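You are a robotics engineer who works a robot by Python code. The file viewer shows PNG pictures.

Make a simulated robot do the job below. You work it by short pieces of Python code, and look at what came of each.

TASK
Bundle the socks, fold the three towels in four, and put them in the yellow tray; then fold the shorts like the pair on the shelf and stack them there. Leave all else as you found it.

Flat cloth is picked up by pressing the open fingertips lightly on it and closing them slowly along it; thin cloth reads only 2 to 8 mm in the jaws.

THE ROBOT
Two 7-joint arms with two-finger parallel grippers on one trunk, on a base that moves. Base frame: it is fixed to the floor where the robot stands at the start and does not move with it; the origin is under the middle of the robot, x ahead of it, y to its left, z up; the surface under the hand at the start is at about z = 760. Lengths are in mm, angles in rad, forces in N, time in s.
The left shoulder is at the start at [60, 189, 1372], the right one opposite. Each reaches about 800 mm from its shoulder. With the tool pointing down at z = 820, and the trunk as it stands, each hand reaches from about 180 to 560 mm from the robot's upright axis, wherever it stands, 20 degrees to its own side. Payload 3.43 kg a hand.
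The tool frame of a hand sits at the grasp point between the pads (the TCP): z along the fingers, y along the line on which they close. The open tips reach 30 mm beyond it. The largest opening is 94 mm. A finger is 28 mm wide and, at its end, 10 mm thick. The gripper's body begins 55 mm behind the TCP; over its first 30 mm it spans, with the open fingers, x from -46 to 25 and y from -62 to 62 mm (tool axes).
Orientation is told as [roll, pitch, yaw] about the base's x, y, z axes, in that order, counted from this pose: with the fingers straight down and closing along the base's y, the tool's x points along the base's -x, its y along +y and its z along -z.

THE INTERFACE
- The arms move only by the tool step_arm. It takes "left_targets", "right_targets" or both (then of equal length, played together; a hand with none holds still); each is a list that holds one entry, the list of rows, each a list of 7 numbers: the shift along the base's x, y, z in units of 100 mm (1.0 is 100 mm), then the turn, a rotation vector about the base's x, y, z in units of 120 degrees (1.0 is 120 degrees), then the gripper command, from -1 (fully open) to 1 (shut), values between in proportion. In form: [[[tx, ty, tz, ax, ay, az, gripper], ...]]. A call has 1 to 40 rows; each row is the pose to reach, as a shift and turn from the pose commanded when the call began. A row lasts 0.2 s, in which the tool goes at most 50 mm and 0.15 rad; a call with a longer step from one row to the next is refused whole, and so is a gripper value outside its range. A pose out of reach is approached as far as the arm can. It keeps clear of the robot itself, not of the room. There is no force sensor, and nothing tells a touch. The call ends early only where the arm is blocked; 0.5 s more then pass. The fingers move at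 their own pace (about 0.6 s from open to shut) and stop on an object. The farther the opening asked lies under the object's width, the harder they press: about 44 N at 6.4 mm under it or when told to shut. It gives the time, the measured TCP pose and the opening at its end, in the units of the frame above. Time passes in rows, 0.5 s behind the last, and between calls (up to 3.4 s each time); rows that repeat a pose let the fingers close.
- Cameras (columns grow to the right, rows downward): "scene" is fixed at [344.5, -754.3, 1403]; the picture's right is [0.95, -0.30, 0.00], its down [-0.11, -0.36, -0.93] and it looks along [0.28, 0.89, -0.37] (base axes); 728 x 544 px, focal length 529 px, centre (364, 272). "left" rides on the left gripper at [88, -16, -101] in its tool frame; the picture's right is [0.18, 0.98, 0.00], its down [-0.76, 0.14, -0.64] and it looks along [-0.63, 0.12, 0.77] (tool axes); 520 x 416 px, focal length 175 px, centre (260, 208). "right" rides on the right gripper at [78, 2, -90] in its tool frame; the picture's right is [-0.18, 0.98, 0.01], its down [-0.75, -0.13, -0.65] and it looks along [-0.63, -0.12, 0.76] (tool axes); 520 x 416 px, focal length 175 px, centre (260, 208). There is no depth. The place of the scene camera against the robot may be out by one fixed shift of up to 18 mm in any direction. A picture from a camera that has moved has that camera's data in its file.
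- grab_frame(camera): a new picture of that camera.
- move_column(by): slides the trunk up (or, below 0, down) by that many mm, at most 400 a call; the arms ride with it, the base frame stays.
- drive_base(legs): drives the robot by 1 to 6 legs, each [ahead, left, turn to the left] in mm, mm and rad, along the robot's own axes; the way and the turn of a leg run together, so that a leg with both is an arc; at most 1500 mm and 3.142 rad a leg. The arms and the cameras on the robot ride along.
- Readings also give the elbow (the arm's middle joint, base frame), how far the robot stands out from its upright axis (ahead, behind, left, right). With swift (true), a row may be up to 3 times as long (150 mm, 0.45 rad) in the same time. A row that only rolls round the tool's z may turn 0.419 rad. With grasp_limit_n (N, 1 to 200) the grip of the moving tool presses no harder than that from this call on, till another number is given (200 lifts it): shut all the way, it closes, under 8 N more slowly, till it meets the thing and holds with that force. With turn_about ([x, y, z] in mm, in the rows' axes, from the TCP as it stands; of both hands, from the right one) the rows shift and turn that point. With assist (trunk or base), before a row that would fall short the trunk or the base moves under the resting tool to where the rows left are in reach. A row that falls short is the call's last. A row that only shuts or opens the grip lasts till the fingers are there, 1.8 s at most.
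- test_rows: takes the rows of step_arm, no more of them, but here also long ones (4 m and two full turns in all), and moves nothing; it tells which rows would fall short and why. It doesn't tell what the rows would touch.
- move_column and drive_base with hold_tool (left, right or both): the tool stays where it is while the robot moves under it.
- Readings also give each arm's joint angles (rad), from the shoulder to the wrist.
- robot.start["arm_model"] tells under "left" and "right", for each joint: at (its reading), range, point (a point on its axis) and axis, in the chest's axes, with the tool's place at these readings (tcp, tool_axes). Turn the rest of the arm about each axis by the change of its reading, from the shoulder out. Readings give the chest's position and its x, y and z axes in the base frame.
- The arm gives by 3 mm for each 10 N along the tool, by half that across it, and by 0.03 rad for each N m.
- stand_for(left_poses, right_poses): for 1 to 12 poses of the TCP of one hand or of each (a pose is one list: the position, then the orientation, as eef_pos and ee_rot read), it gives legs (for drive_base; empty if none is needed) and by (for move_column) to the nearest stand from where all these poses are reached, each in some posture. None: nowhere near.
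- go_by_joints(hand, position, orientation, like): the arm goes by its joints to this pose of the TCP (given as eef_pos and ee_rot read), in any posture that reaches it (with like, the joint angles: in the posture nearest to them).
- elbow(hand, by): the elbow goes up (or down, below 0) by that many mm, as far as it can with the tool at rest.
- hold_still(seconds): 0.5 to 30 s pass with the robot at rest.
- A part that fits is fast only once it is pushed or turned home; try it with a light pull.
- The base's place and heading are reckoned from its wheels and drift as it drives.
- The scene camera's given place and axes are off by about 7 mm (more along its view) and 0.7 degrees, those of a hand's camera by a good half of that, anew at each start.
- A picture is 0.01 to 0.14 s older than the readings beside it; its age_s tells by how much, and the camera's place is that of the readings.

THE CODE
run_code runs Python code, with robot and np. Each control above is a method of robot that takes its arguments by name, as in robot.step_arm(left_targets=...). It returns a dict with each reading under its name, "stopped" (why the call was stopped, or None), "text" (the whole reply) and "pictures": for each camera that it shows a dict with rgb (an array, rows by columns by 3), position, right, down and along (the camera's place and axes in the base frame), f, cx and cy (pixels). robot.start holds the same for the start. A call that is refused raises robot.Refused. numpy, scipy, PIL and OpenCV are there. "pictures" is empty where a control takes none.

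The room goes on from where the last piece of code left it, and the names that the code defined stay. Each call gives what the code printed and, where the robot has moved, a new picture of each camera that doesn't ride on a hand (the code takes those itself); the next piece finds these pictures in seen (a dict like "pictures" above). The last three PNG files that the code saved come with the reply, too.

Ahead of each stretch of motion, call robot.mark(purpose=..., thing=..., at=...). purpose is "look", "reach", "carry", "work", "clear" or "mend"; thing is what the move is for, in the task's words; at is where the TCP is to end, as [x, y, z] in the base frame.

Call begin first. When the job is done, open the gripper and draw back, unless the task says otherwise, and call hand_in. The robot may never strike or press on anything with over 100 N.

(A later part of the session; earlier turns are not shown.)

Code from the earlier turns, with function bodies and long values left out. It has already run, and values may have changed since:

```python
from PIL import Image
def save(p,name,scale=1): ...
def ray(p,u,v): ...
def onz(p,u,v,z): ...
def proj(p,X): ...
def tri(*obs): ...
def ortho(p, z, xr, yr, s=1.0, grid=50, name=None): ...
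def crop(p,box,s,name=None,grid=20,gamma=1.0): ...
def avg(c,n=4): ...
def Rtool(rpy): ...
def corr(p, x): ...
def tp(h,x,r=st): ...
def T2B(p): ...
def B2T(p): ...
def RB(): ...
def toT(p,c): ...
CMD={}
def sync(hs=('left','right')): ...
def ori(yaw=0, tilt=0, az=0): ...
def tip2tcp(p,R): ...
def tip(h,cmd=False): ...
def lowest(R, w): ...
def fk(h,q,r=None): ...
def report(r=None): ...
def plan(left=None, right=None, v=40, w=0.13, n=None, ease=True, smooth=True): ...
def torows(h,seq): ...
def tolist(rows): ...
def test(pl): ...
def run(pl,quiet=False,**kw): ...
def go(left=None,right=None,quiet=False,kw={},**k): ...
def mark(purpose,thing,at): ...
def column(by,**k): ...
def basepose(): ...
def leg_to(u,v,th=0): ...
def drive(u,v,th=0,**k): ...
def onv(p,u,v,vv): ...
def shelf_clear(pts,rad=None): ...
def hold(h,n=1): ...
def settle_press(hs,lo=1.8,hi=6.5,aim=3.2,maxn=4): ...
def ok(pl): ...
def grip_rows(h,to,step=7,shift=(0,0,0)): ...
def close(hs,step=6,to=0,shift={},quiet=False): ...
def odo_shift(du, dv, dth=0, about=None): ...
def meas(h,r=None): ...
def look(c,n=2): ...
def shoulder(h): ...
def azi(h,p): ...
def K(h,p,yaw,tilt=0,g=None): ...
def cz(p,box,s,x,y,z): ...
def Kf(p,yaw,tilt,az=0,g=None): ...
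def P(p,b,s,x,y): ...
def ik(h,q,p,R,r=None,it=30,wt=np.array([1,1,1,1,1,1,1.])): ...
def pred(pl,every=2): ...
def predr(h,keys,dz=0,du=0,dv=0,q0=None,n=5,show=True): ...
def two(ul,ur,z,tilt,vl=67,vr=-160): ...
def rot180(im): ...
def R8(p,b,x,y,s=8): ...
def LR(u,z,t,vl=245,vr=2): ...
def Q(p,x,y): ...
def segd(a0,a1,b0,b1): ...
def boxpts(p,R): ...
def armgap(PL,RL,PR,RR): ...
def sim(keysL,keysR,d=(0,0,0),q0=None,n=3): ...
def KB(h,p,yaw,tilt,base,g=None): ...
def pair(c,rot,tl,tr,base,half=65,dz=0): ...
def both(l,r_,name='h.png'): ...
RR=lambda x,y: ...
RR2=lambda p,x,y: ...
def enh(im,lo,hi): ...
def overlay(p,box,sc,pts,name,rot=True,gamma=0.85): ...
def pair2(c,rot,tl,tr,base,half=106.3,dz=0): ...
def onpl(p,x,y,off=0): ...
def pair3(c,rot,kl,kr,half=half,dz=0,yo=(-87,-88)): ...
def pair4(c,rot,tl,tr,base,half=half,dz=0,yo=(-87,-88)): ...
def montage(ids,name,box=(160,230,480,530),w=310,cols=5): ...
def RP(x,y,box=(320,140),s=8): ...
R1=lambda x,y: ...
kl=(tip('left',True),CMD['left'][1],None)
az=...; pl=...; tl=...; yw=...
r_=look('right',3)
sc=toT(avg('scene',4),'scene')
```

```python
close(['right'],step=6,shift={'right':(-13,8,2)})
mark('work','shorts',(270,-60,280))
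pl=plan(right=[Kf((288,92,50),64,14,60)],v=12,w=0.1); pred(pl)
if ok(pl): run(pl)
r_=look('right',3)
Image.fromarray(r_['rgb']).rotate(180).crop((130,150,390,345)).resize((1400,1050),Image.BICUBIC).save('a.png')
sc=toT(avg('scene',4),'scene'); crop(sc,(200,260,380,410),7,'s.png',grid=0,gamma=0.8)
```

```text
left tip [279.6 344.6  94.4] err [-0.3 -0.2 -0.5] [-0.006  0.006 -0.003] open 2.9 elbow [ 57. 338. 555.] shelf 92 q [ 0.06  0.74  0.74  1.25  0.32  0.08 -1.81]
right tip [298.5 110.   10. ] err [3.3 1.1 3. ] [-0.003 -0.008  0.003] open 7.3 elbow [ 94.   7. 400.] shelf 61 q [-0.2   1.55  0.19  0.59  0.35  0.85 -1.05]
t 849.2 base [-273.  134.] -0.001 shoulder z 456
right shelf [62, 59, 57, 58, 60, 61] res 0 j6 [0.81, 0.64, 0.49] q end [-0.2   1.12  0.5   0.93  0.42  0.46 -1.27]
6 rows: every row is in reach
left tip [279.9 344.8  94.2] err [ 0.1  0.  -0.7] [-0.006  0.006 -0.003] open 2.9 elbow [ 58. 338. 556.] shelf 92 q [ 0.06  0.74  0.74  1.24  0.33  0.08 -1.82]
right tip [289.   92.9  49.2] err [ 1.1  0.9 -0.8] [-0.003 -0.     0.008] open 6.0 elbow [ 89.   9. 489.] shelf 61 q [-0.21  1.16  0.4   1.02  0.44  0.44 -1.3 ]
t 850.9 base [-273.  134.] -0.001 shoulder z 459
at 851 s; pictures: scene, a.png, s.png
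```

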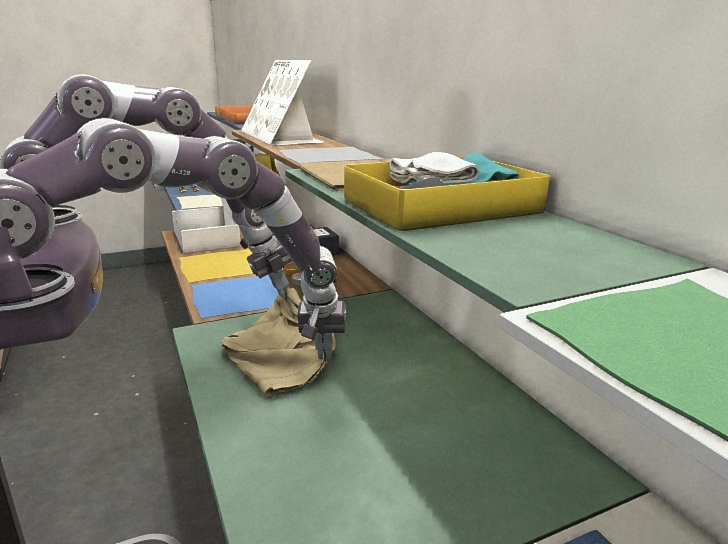

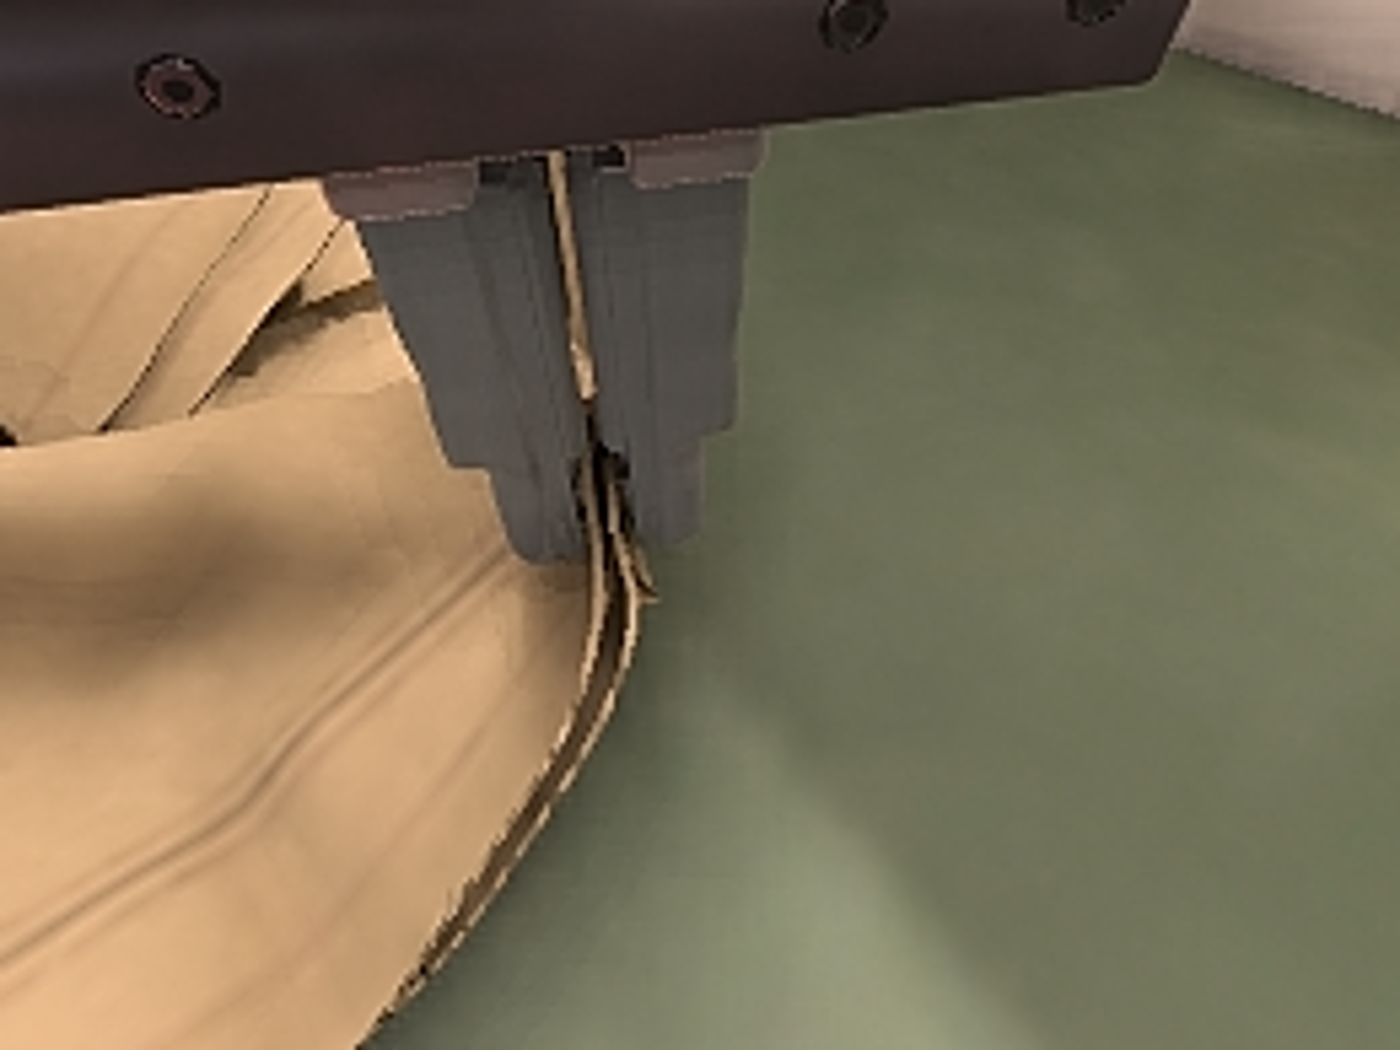

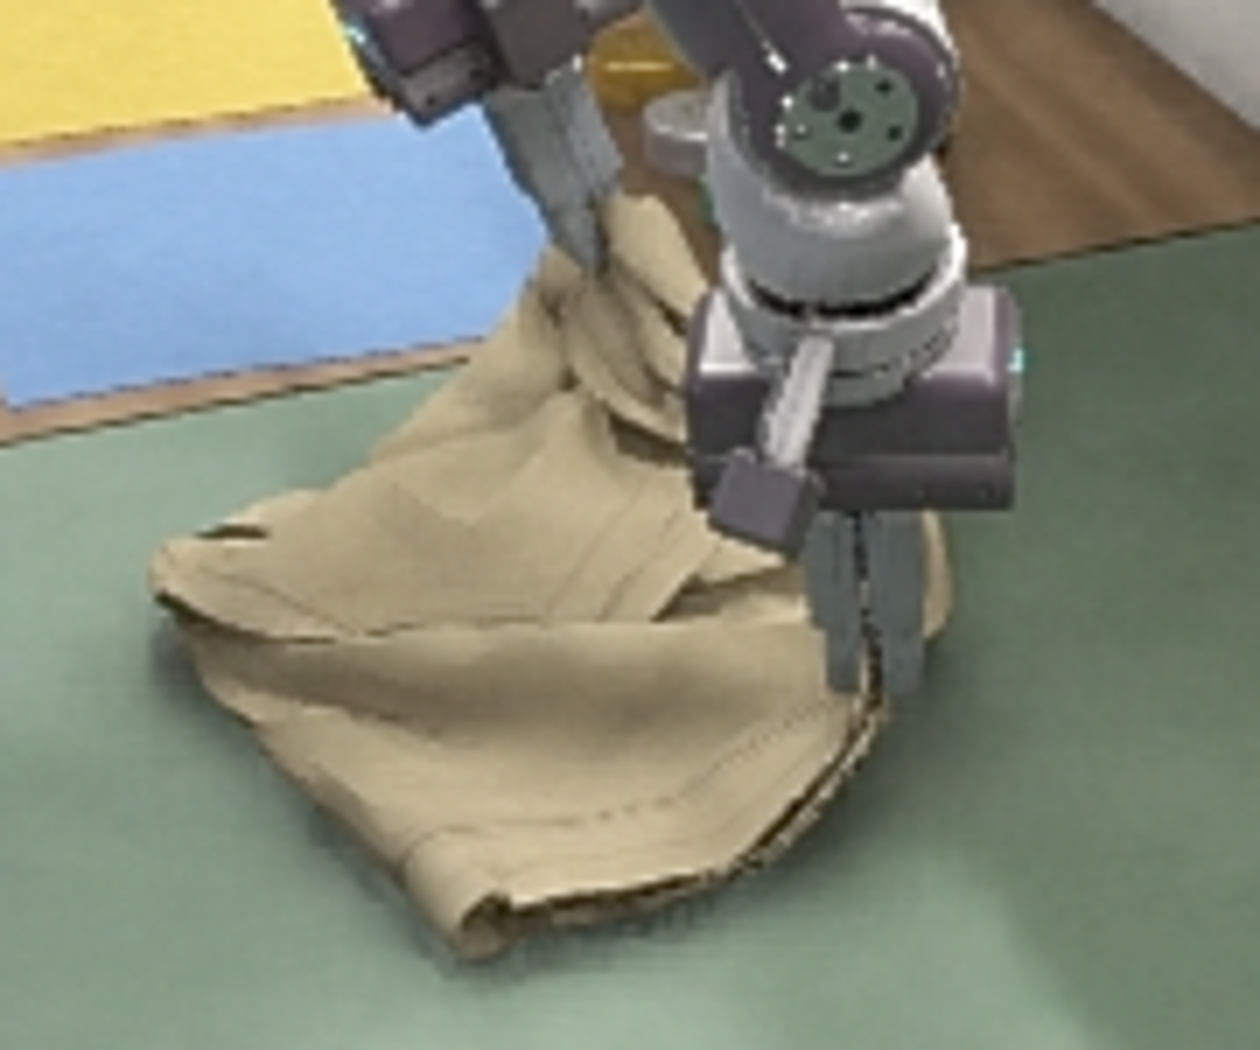

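```python
kL=[K('left',(265,348,170),-86,18),K('left',(240,345,305),-90,20)]
kR=[K('right',(268,20,150),70,17),K('right',(240,-40,305),76,20)]
sim(kL,kR)
pl=plan(left=kL,right=kR,v=22,w=0.1); pred(pl)
if ok(pl):
    mark('work','shorts',(230,150,333))
    run(pl)
    l=look('left',2); r_=look('right',2); both(l,r_)
    sc=toT(avg('scene',4),'scene'); crop(sc,(200,170,400,420),5,'s.png',grid=0,gamma=0.8)
```

```text
[265 348 170] [268  20 150] res 0 gap 196 175 shelf 60 qL [ 0.1  1.5 -0.   0.2 -1.6] qR [-0.2  1.5  0.   0.2 -1.1]
[240 345 305] [240 -40 305] res 0 gap 248 237 shelf 68 qL [ 0.   1.7 -0.   0.4 -1.6] qR [-0.   1.8  0.   0.3 -1.3]
left shelf [90, 87, 83, 79, 74, 70, 68, 68, 71, 75, 80, 87, 97, 106, 111] res 0 j6 [0.06, 0.08, 0.11, 0.16, 0.2, 0.25, 0.31, 0.36] q end [ 0.05  0.26  0.42  1.75 -0.    0.36 -1.62]
right shelf [60, 60, 61, 62, 67, 70, 70, 68, 68, 72, 77, 84, 94, 104, 109] res 0 j6 [0.41, 0.31, 0.22, 0.16, 0.19, 0.23, 0.3, 0.34] q end [-0.03  0.26  0.42  1.76  0.    0.34 -1.29]
15 rows: every row is in reach
left tip [240.  344.5 304. ] err [ 0.4 -0.4 -0.9] [-0.001  0.012  0.002] open 2.9 elbow [-46. 331. 712.] shelf 112 q [ 0.05  0.23  0.47  1.71  0.    0.39 -1.62]
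right tip [239.9 -38.9 304.9] err [-0.1  1.2 -0.1] [-0.003  0.     0.002] open 6.0 elbow [-43. -49. 713.] shelf 112 q [-0.04  0.25  0.44  1.76 -0.01  0.35 -1.27]
t 855.0 base [-273.  134.] -0.001 shoulder z 458
at 858 s; pictures: scene, h.png, s.png
```

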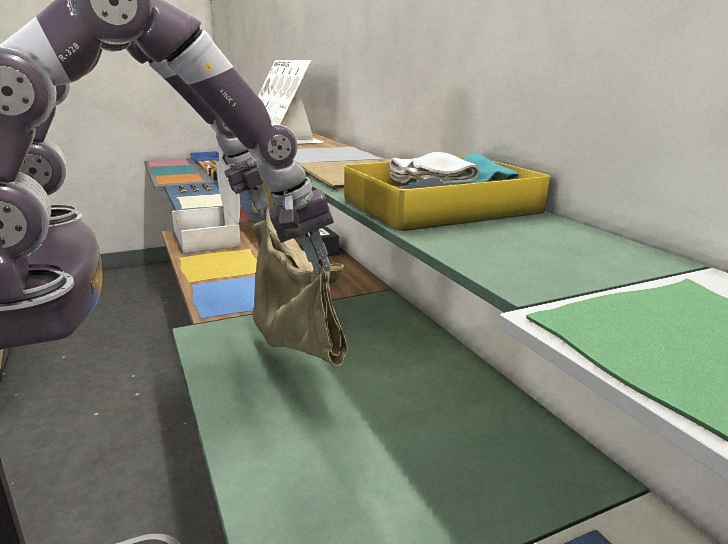

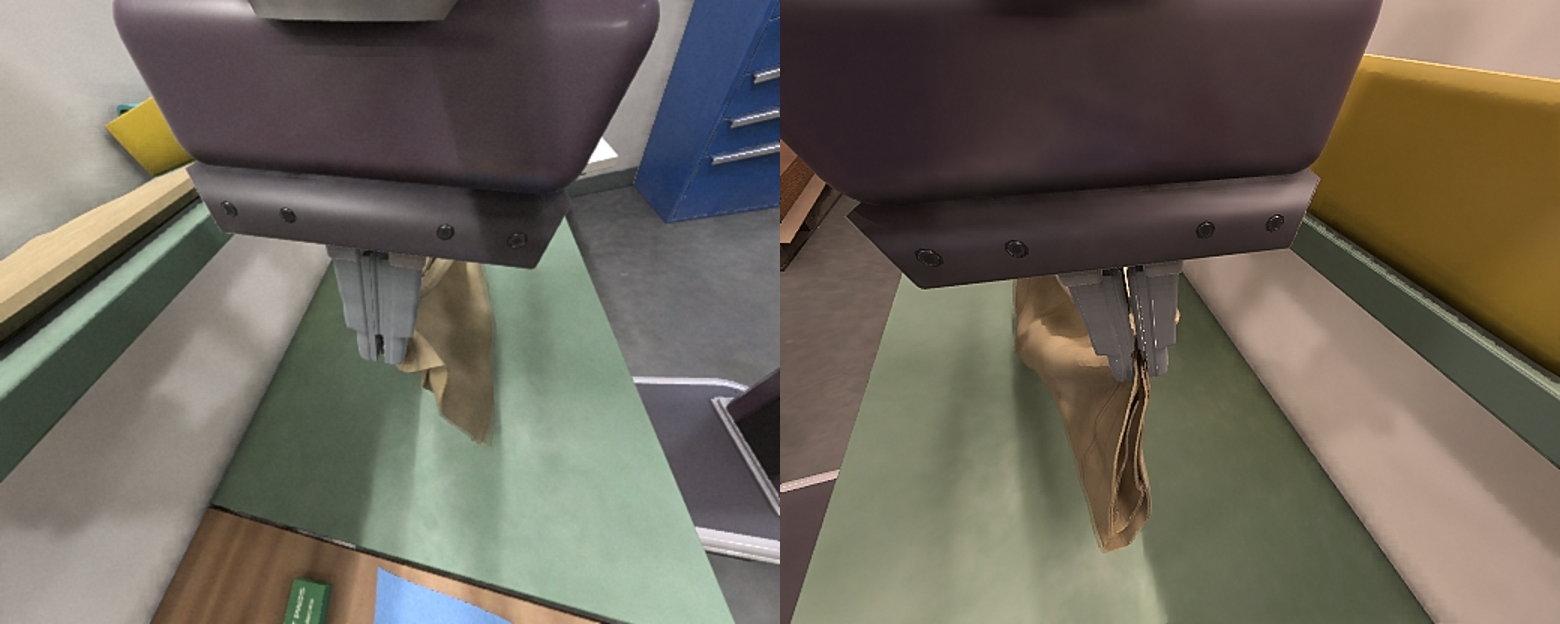

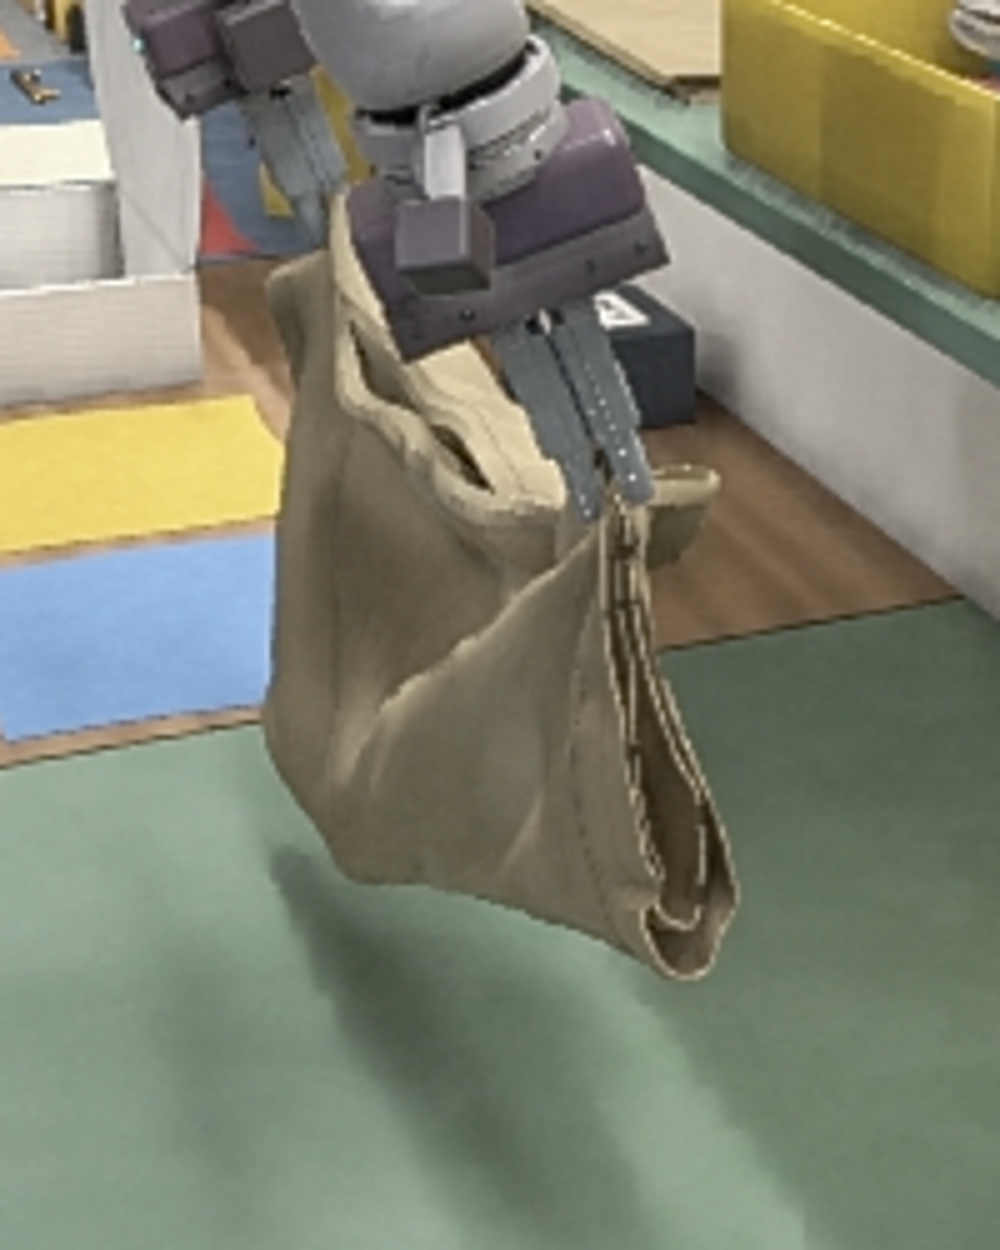

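```python
go(left=[K('left',(240,357,305),-90,20)],right=[K('right',(240,-53,305),80,20)],v=5,w=0.05)
l=look('left',3); r_=look('right',3)
a=Image.fromarray(l['rgb']).rotate(180).crop((200,150,360,330)).resize((780,878),Image.BICUBIC); b=Image.fromarray(r_['rgb']).rotate(180).crop((130,170,310,380)).resize((753,878),Image.BICUBIC)
im=Image.new('RGB',(1533,878)); im.paste(a,(0,0)); im.paste(b,(780,0)); im.save('h.png')
sc=toT(avg('scene',4),'scene'); crop(sc,(220,190,380,390),6,'s.png',grid=0,gamma=0.8)
```

```text
left tip [240.  356.5 304.3] err [ 0.2 -0.4 -0.6] [-0.003  0.008  0.003] open 2.9 elbow [-46. 335. 712.] shelf 113 q [ 0.08  0.23  0.47  1.71  0.01  0.39 -1.66]
right tip [240.2 -51.9 304.6] err [ 0.3  1.  -0.4] [-0.     0.002  0.003] open 6.0 elbow [-42. -54. 713.] shelf 111 q [-0.    0.26  0.44  1.76  0.    0.35 -1.4 ]
t 859.2 base [-273.  134.] -0.001 shoulder z 458
at 861 s; pictures: scene, h.png, s.png
```

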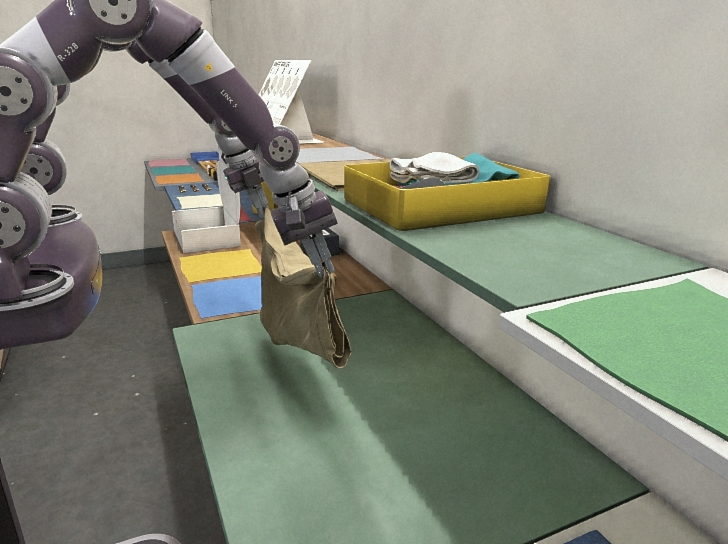

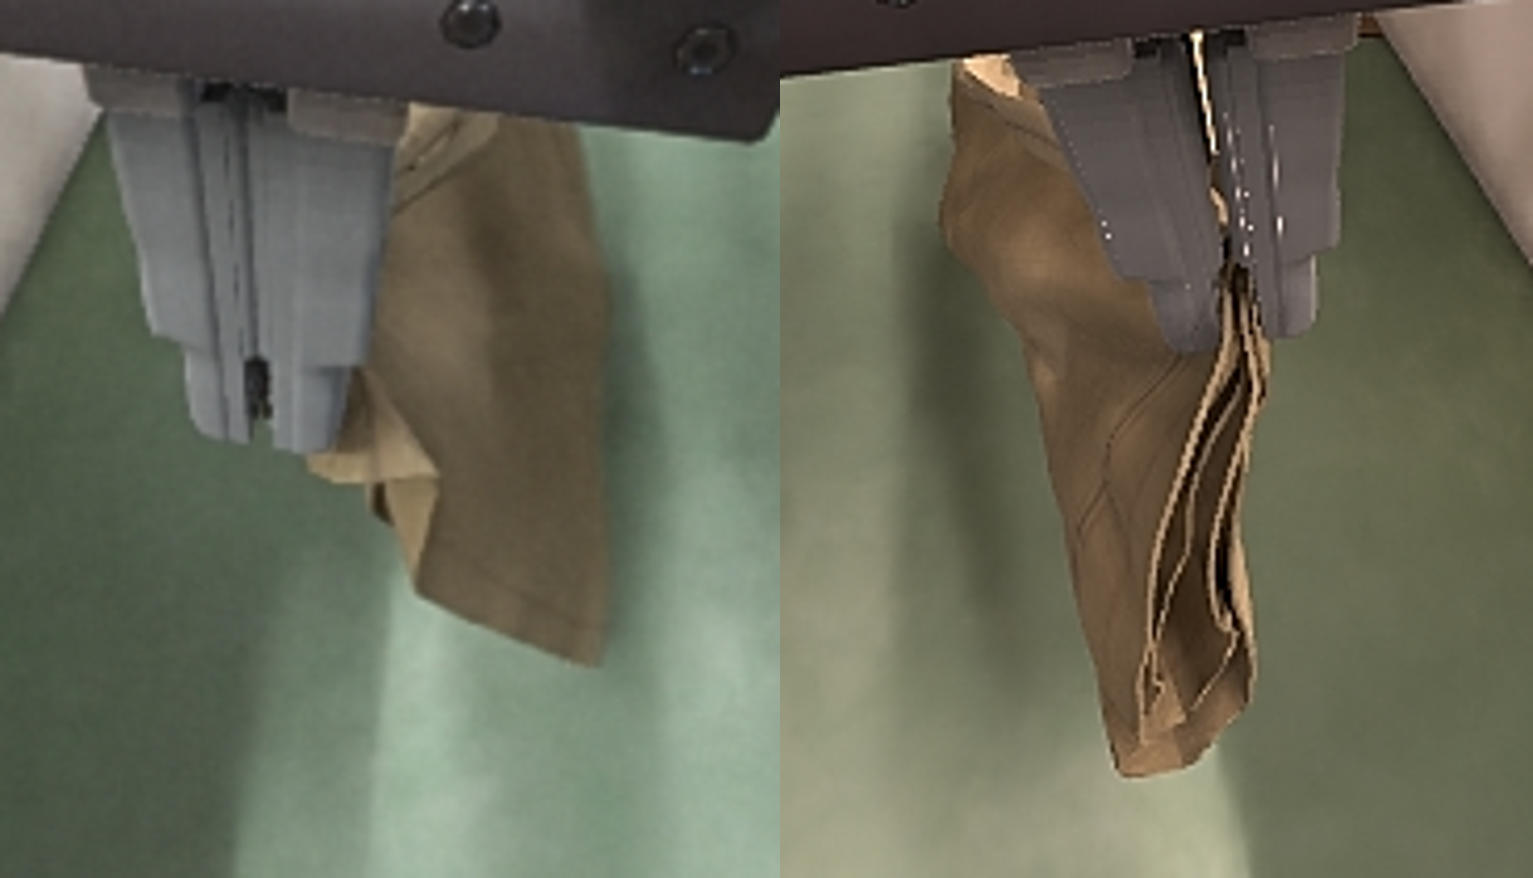

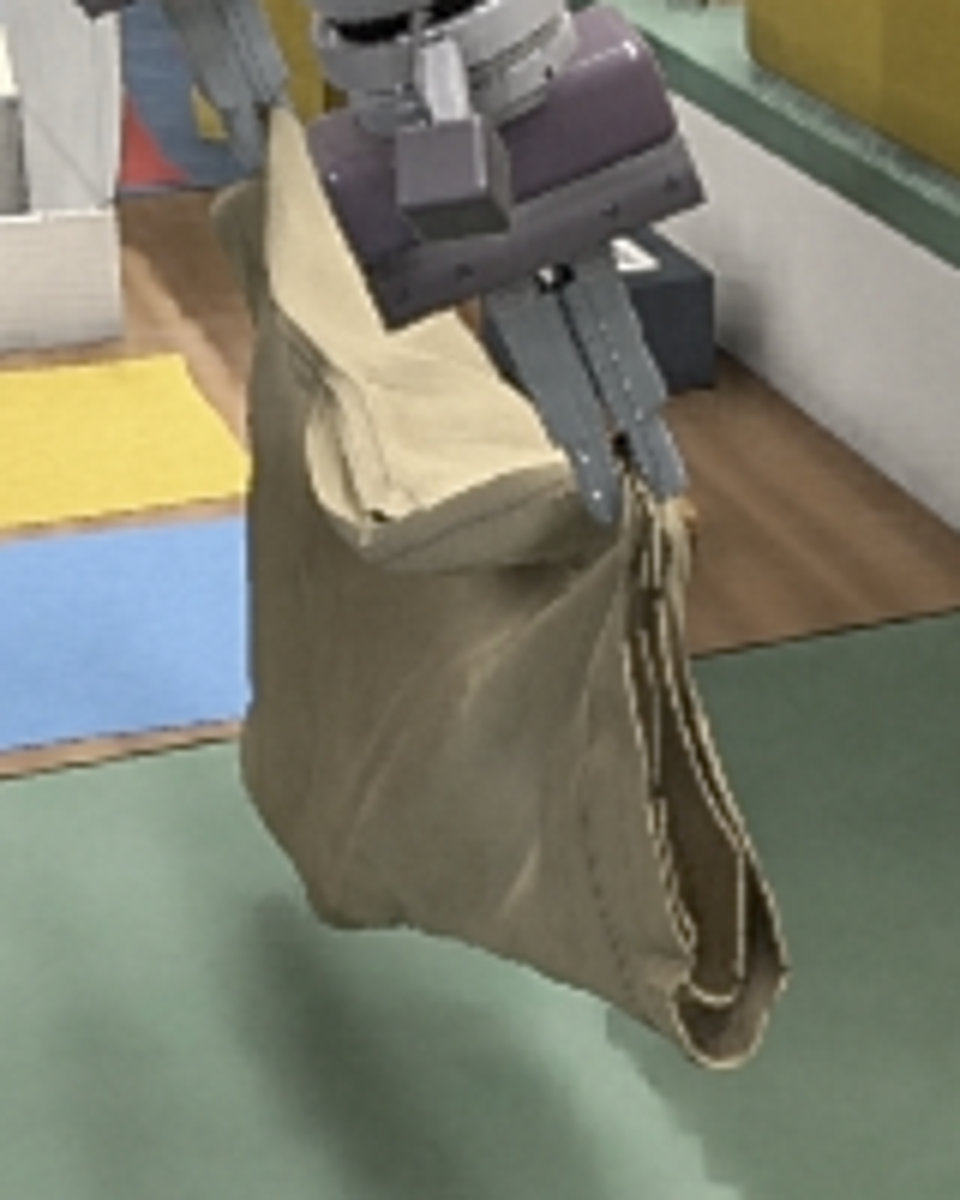

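```python
kL=[K('left',(222,358,310),-122,5)]; kR=[K('right',(222,-54,310),82,18)]
sim(kL,kR)
pl=plan(left=kL,right=kR,v=8,w=0.09); pred(pl)
if ok(pl):
    mark('look','shorts',(220,358,340))
    run(pl)
    l=look('left',3)
    Image.fromarray((255*(l['rgb']/255.)**0.7).astype(np.uint8)).rotate(180).crop((110,130,390,360)).resize((1400,1150),Image.BICUBIC).save('a.png')
    sc=toT(avg('scene',4),'scene'); crop(sc,(220,190,380,390),6,'s.png',grid=0,gamma=0.8)
```

```text
[222 358 310] [222 -54 310] res 0 gap 262 297 shelf 99 qL [ 0.1  1.6 -0.   0.8 -2.2] qR [-0.   1.8  0.   0.4 -1.4]
left shelf [111, 110, 108, 107, 105, 104, 102, 100, 99] res 0 j6 [0.4, 0.49, 0.6, 0.7, 0.76] q end [ 0.08  0.36  0.37  1.56 -0.    0.76 -2.21]
right shelf [110, 111, 113, 115, 117, 119, 121, 123, 123] res 0 j6 [0.35, 0.36, 0.37, 0.38, 0.39] q end [-0.    0.22  0.43  1.79  0.    0.39 -1.43]
9 rows: every row is in reach
left tip [222.7 357.9 309.2] err [ 0.7 -0.1 -0.8] [-0.001  0.003 -0.   ] open 2.9 elbow [-25. 338. 703.] shelf 101 q [ 0.08  0.35  0.38  1.56  0.    0.76 -2.21]
right tip [222.  -52.4 309.7] err [ 0.1  1.6 -0.2] [-0.002  0.002  0.005] open 6.0 elbow [-53. -54. 720.] shelf 126 q [-0.01  0.21  0.43  1.8  -0.01  0.39 -1.42]
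t 863.0 base [-273.  134.] -0.001 shoulder z 458
at 864 s; pictures: scene, a.png, s.png
```

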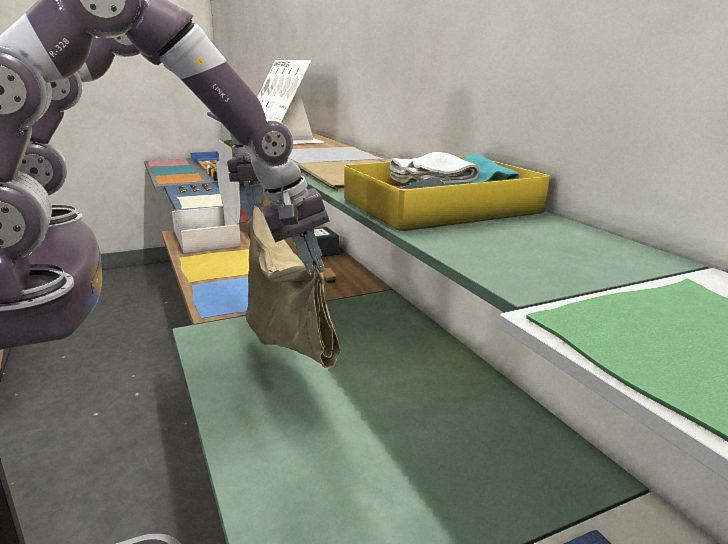

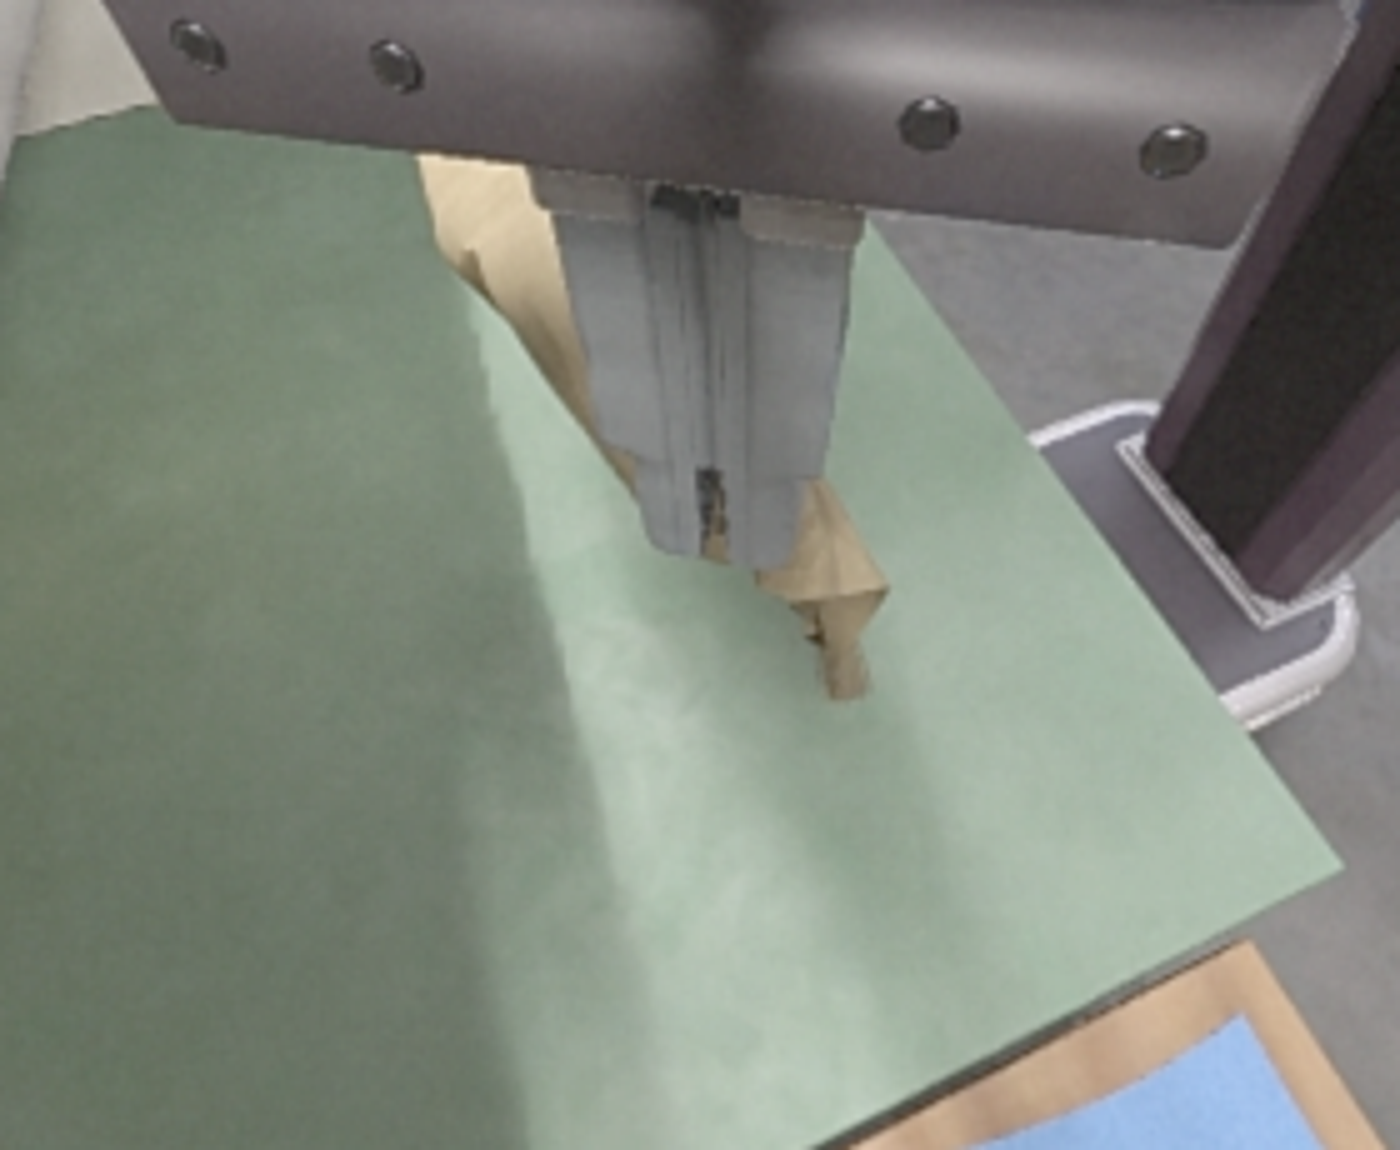

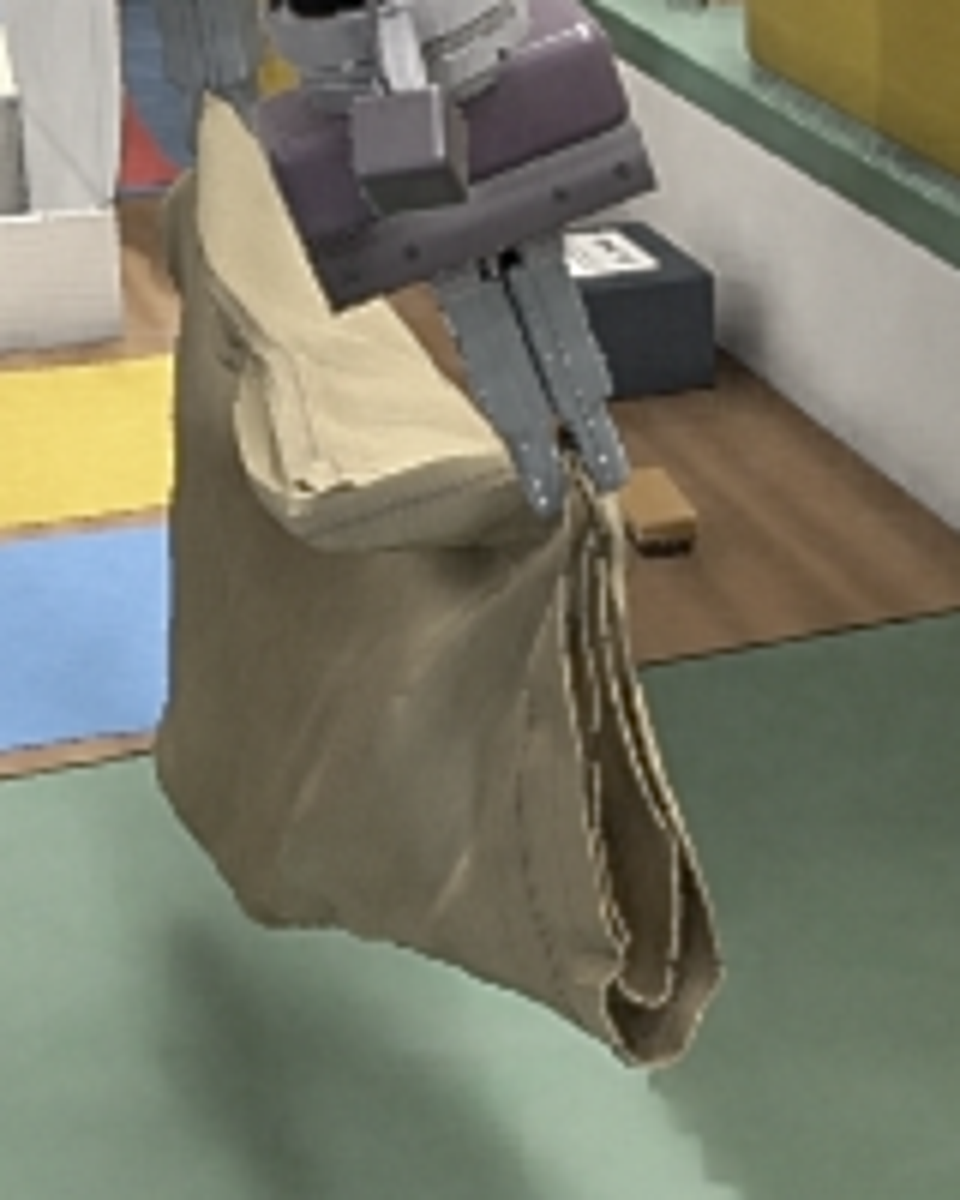

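```python
def PR(u,z,t,vl=350,vr=-60,yl=-90,yr=84): return K('left',(u,vl,z),yl,t),K('right',(u,vr,z),yr,t)
path=[PR(262,285,34,355,-56,-104),PR(326,256,58),PR(270,205,48),PR(170,120,34),PR(72,52,22),PR(76,12,20)]
q=sim([a[0] for a in path],[a[1] for a in path],n=5)
pl=plan(left=[a[0] for a in path],right=[a[1] for a in path],v=[20,16,22,26,22,12],w=0.09); pred(pl); test(pl)
def boxgap(p,R):
    B=boxpts(p,R); return np.hypot(np.maximum(320-B[:,0],0),np.maximum(np.maximum(372-B[:,2],B[:,2]-390),0)).min()
print([round(min(boxgap(pl[h][i][0],pl[h][i][1]) for h in pl)) for i in range(len(pl['left']))])
```

```text
[262 355 285] [262 -56 285] res 0 gap 262 297 shelf 102 qL [ 0.1  1.7  0.2 -0.  -2. ] qR [ 0.   1.8 -0.  -0.1 -1.4]
[326 350 256] [326 -60 256] res 0 gap 262 306 shelf 91 qL [ 0.   1.3 -0.  -0.5 -1.6] qR [ 0.   1.7 -0.  -0.7 -1.5]
[270 350 205] [270 -60 205] res 0 gap 262 306 shelf 100 qL [ 0.1  1.4 -0.  -0.5 -1.6] qR [ 0.   1.7 -0.  -0.7 -1.5]
[170 350 120] [170 -60 120] res 0 gap 262 306 shelf 152 qL [ 0.1  1.5  0.  -0.5 -1.6] qR [ 0.   1.8 -0.  -0.7 -1.5]
[ 72 350  52] [ 72 -60  52] res 0 gap 262 306 shelf 236 qL [ 0.1  1.5  0.  -0.5 -1.7] qR [ 0.   1.8 -0.  -0.7 -1.5]
[ 76 350  12] [ 76 -60  12] res 0 gap 262 306 shelf 222 qL [ 0.1  1.3  0.  -0.5 -1.7] qR [ 0.   1.7 -0.  -0.7 -1.5]
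left shelf [101, 105, 108, 110, 111, 111, 111, 109, 104, 93, 92, 135, 189, 159, 134, 115, 101, 92, 87, 87, 89, 94, 100, 108, 117, 294, 290, 285, 280, 276, 274] res 342 j6 [0.72, 0.51, 0.26, 0.03, 0.04, 0.02, -0.0, -0.0, -0.0, -0.0, -0.0, -0.0, -0.01, -0.41, -0.4, -0.39] q end [ 0.09  0.35  1.65  1.18  0.   -0.39 -1.67]
right shelf [124, 124, 123, 121, 118, 115, 111, 109, 103, 96, 90, 88, 92, 98, 114, 132, 147, 164, 182, 200, 217, 234, 240, 242, 243, 241, 236, 231, 227, 223, 221] res 0 j6 [0.36, 0.23, 0.09, -0.04, -0.26, -0.48, -0.71, -0.67, -0.67, -0.68, -0.69, -0.72, -0.76, -0.72, -0.7, -0.68] q end [ 0.02  0.79  1.    1.67 -0.   -0.68 -1.48]
31 rows: left hand would fall short: row 11, 12, 13, 14, 15, 16, 17, 18, 19 (row 11: joint 3 at its end (1 is at the shoulder); short by 13.0 mm and 0.087 rad; another posture of the arm reaches the last pose; with assist the robot looks for a place from which the rows are in reach)
[43, 45, 47, 49, 50, 50, 51, 49, 44, 37, 30, 28, 34, 43, 63, 85, 105, 127, 150, 172, 192, 211, 232, 254, 272, 285, 290, 296, 301, 305, 306]
at 864 s; pictures: scene
```

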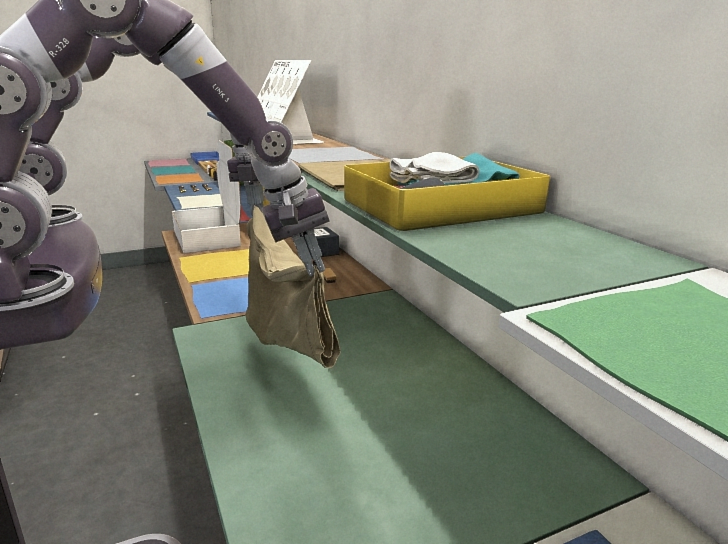

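```python
path=[PR(240,298,22,356,-55,-91),PR(272,280,36,354,-57),PR(325,256,58,352,-58),PR(270,205,48,351,-59),PR(170,120,34),PR(72,52,22),PR(76,12,20)]
pl=plan(left=[a[0] for a in path],right=[a[1] for a in path],v=[20,18,16,22,26,22,12],w=0.11); pred(pl)
print(min(round(min(boxgap(pl[h][i][0],pl[h][i][1]) for h in pl)) for i in range(len(pl['left']))))
if ok(pl):
    mark('work','shorts',(66,145,40))
    run(pl)
    l=look('left',3); r_=look('right',3); both(l,r_)
    sc=toT(avg('scene',4),'scene'); crop(sc,(170,260,410,460),6,'s.png',grid=0,gamma=0.8)
    ortho(sc,10,(-20,420),(-140,460),2.4,50,'o.png')
```

```text
left shelf [102, 106, 109, 112, 113, 112, 113, 108, 103, 96, 90, 88, 92, 102, 118, 135, 150, 167, 184, 201, 218, 235, 246, 249, 249, 247, 242, 237, 232, 228, 227] res 0 j6 [0.73, 0.59, 0.43, 0.22, -0.13, -0.44, -0.67, -0.65, -0.64, -0.65, -0.66, -0.69, -0.73, -0.69, -0.67, -0.65] q end [ 0.09  0.75  1.04  1.66  0.   -0.65 -1.67]
right shelf [124, 124, 123, 121, 117, 113, 111, 107, 102, 96, 90, 89, 93, 103, 120, 136, 152, 169, 186, 204, 220, 234, 239, 241, 241, 239, 234, 229, 225, 222, 220] res 0 j6 [0.38, 0.34, 0.3, 0.19, -0.16, -0.47, -0.71, -0.68, -0.68, -0.69, -0.69, -0.73, -0.77, -0.73, -0.71, -0.69] q end [ 0.02  0.81  0.98  1.69 -0.   -0.69 -1.48]
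29
31 rows: every row is in reach
left tip [ 75.7 349.7  11.6] err [-0.3 -0.3 -0.4] [ 0.001  0.002 -0.003] open 2.9 elbow [ 30. 345. 509.] shelf 236 q [ 0.09  0.66  1.15  1.59  0.   -0.61 -1.67]
right tip [ 75.4 -59.1  13. ] err [-0.7  1.1  1. ] [-0.007 -0.003  0.005] open 6.0 elbow [ 54. -57. 501.] shelf 219 q [ 0.01  0.82  0.94  1.74  0.01 -0.71 -1.49]
t 871.1 base [-273.  134.] -0.001 shoulder z 455
at 871 s; pictures: scene, h.png, s.png, o.png
```

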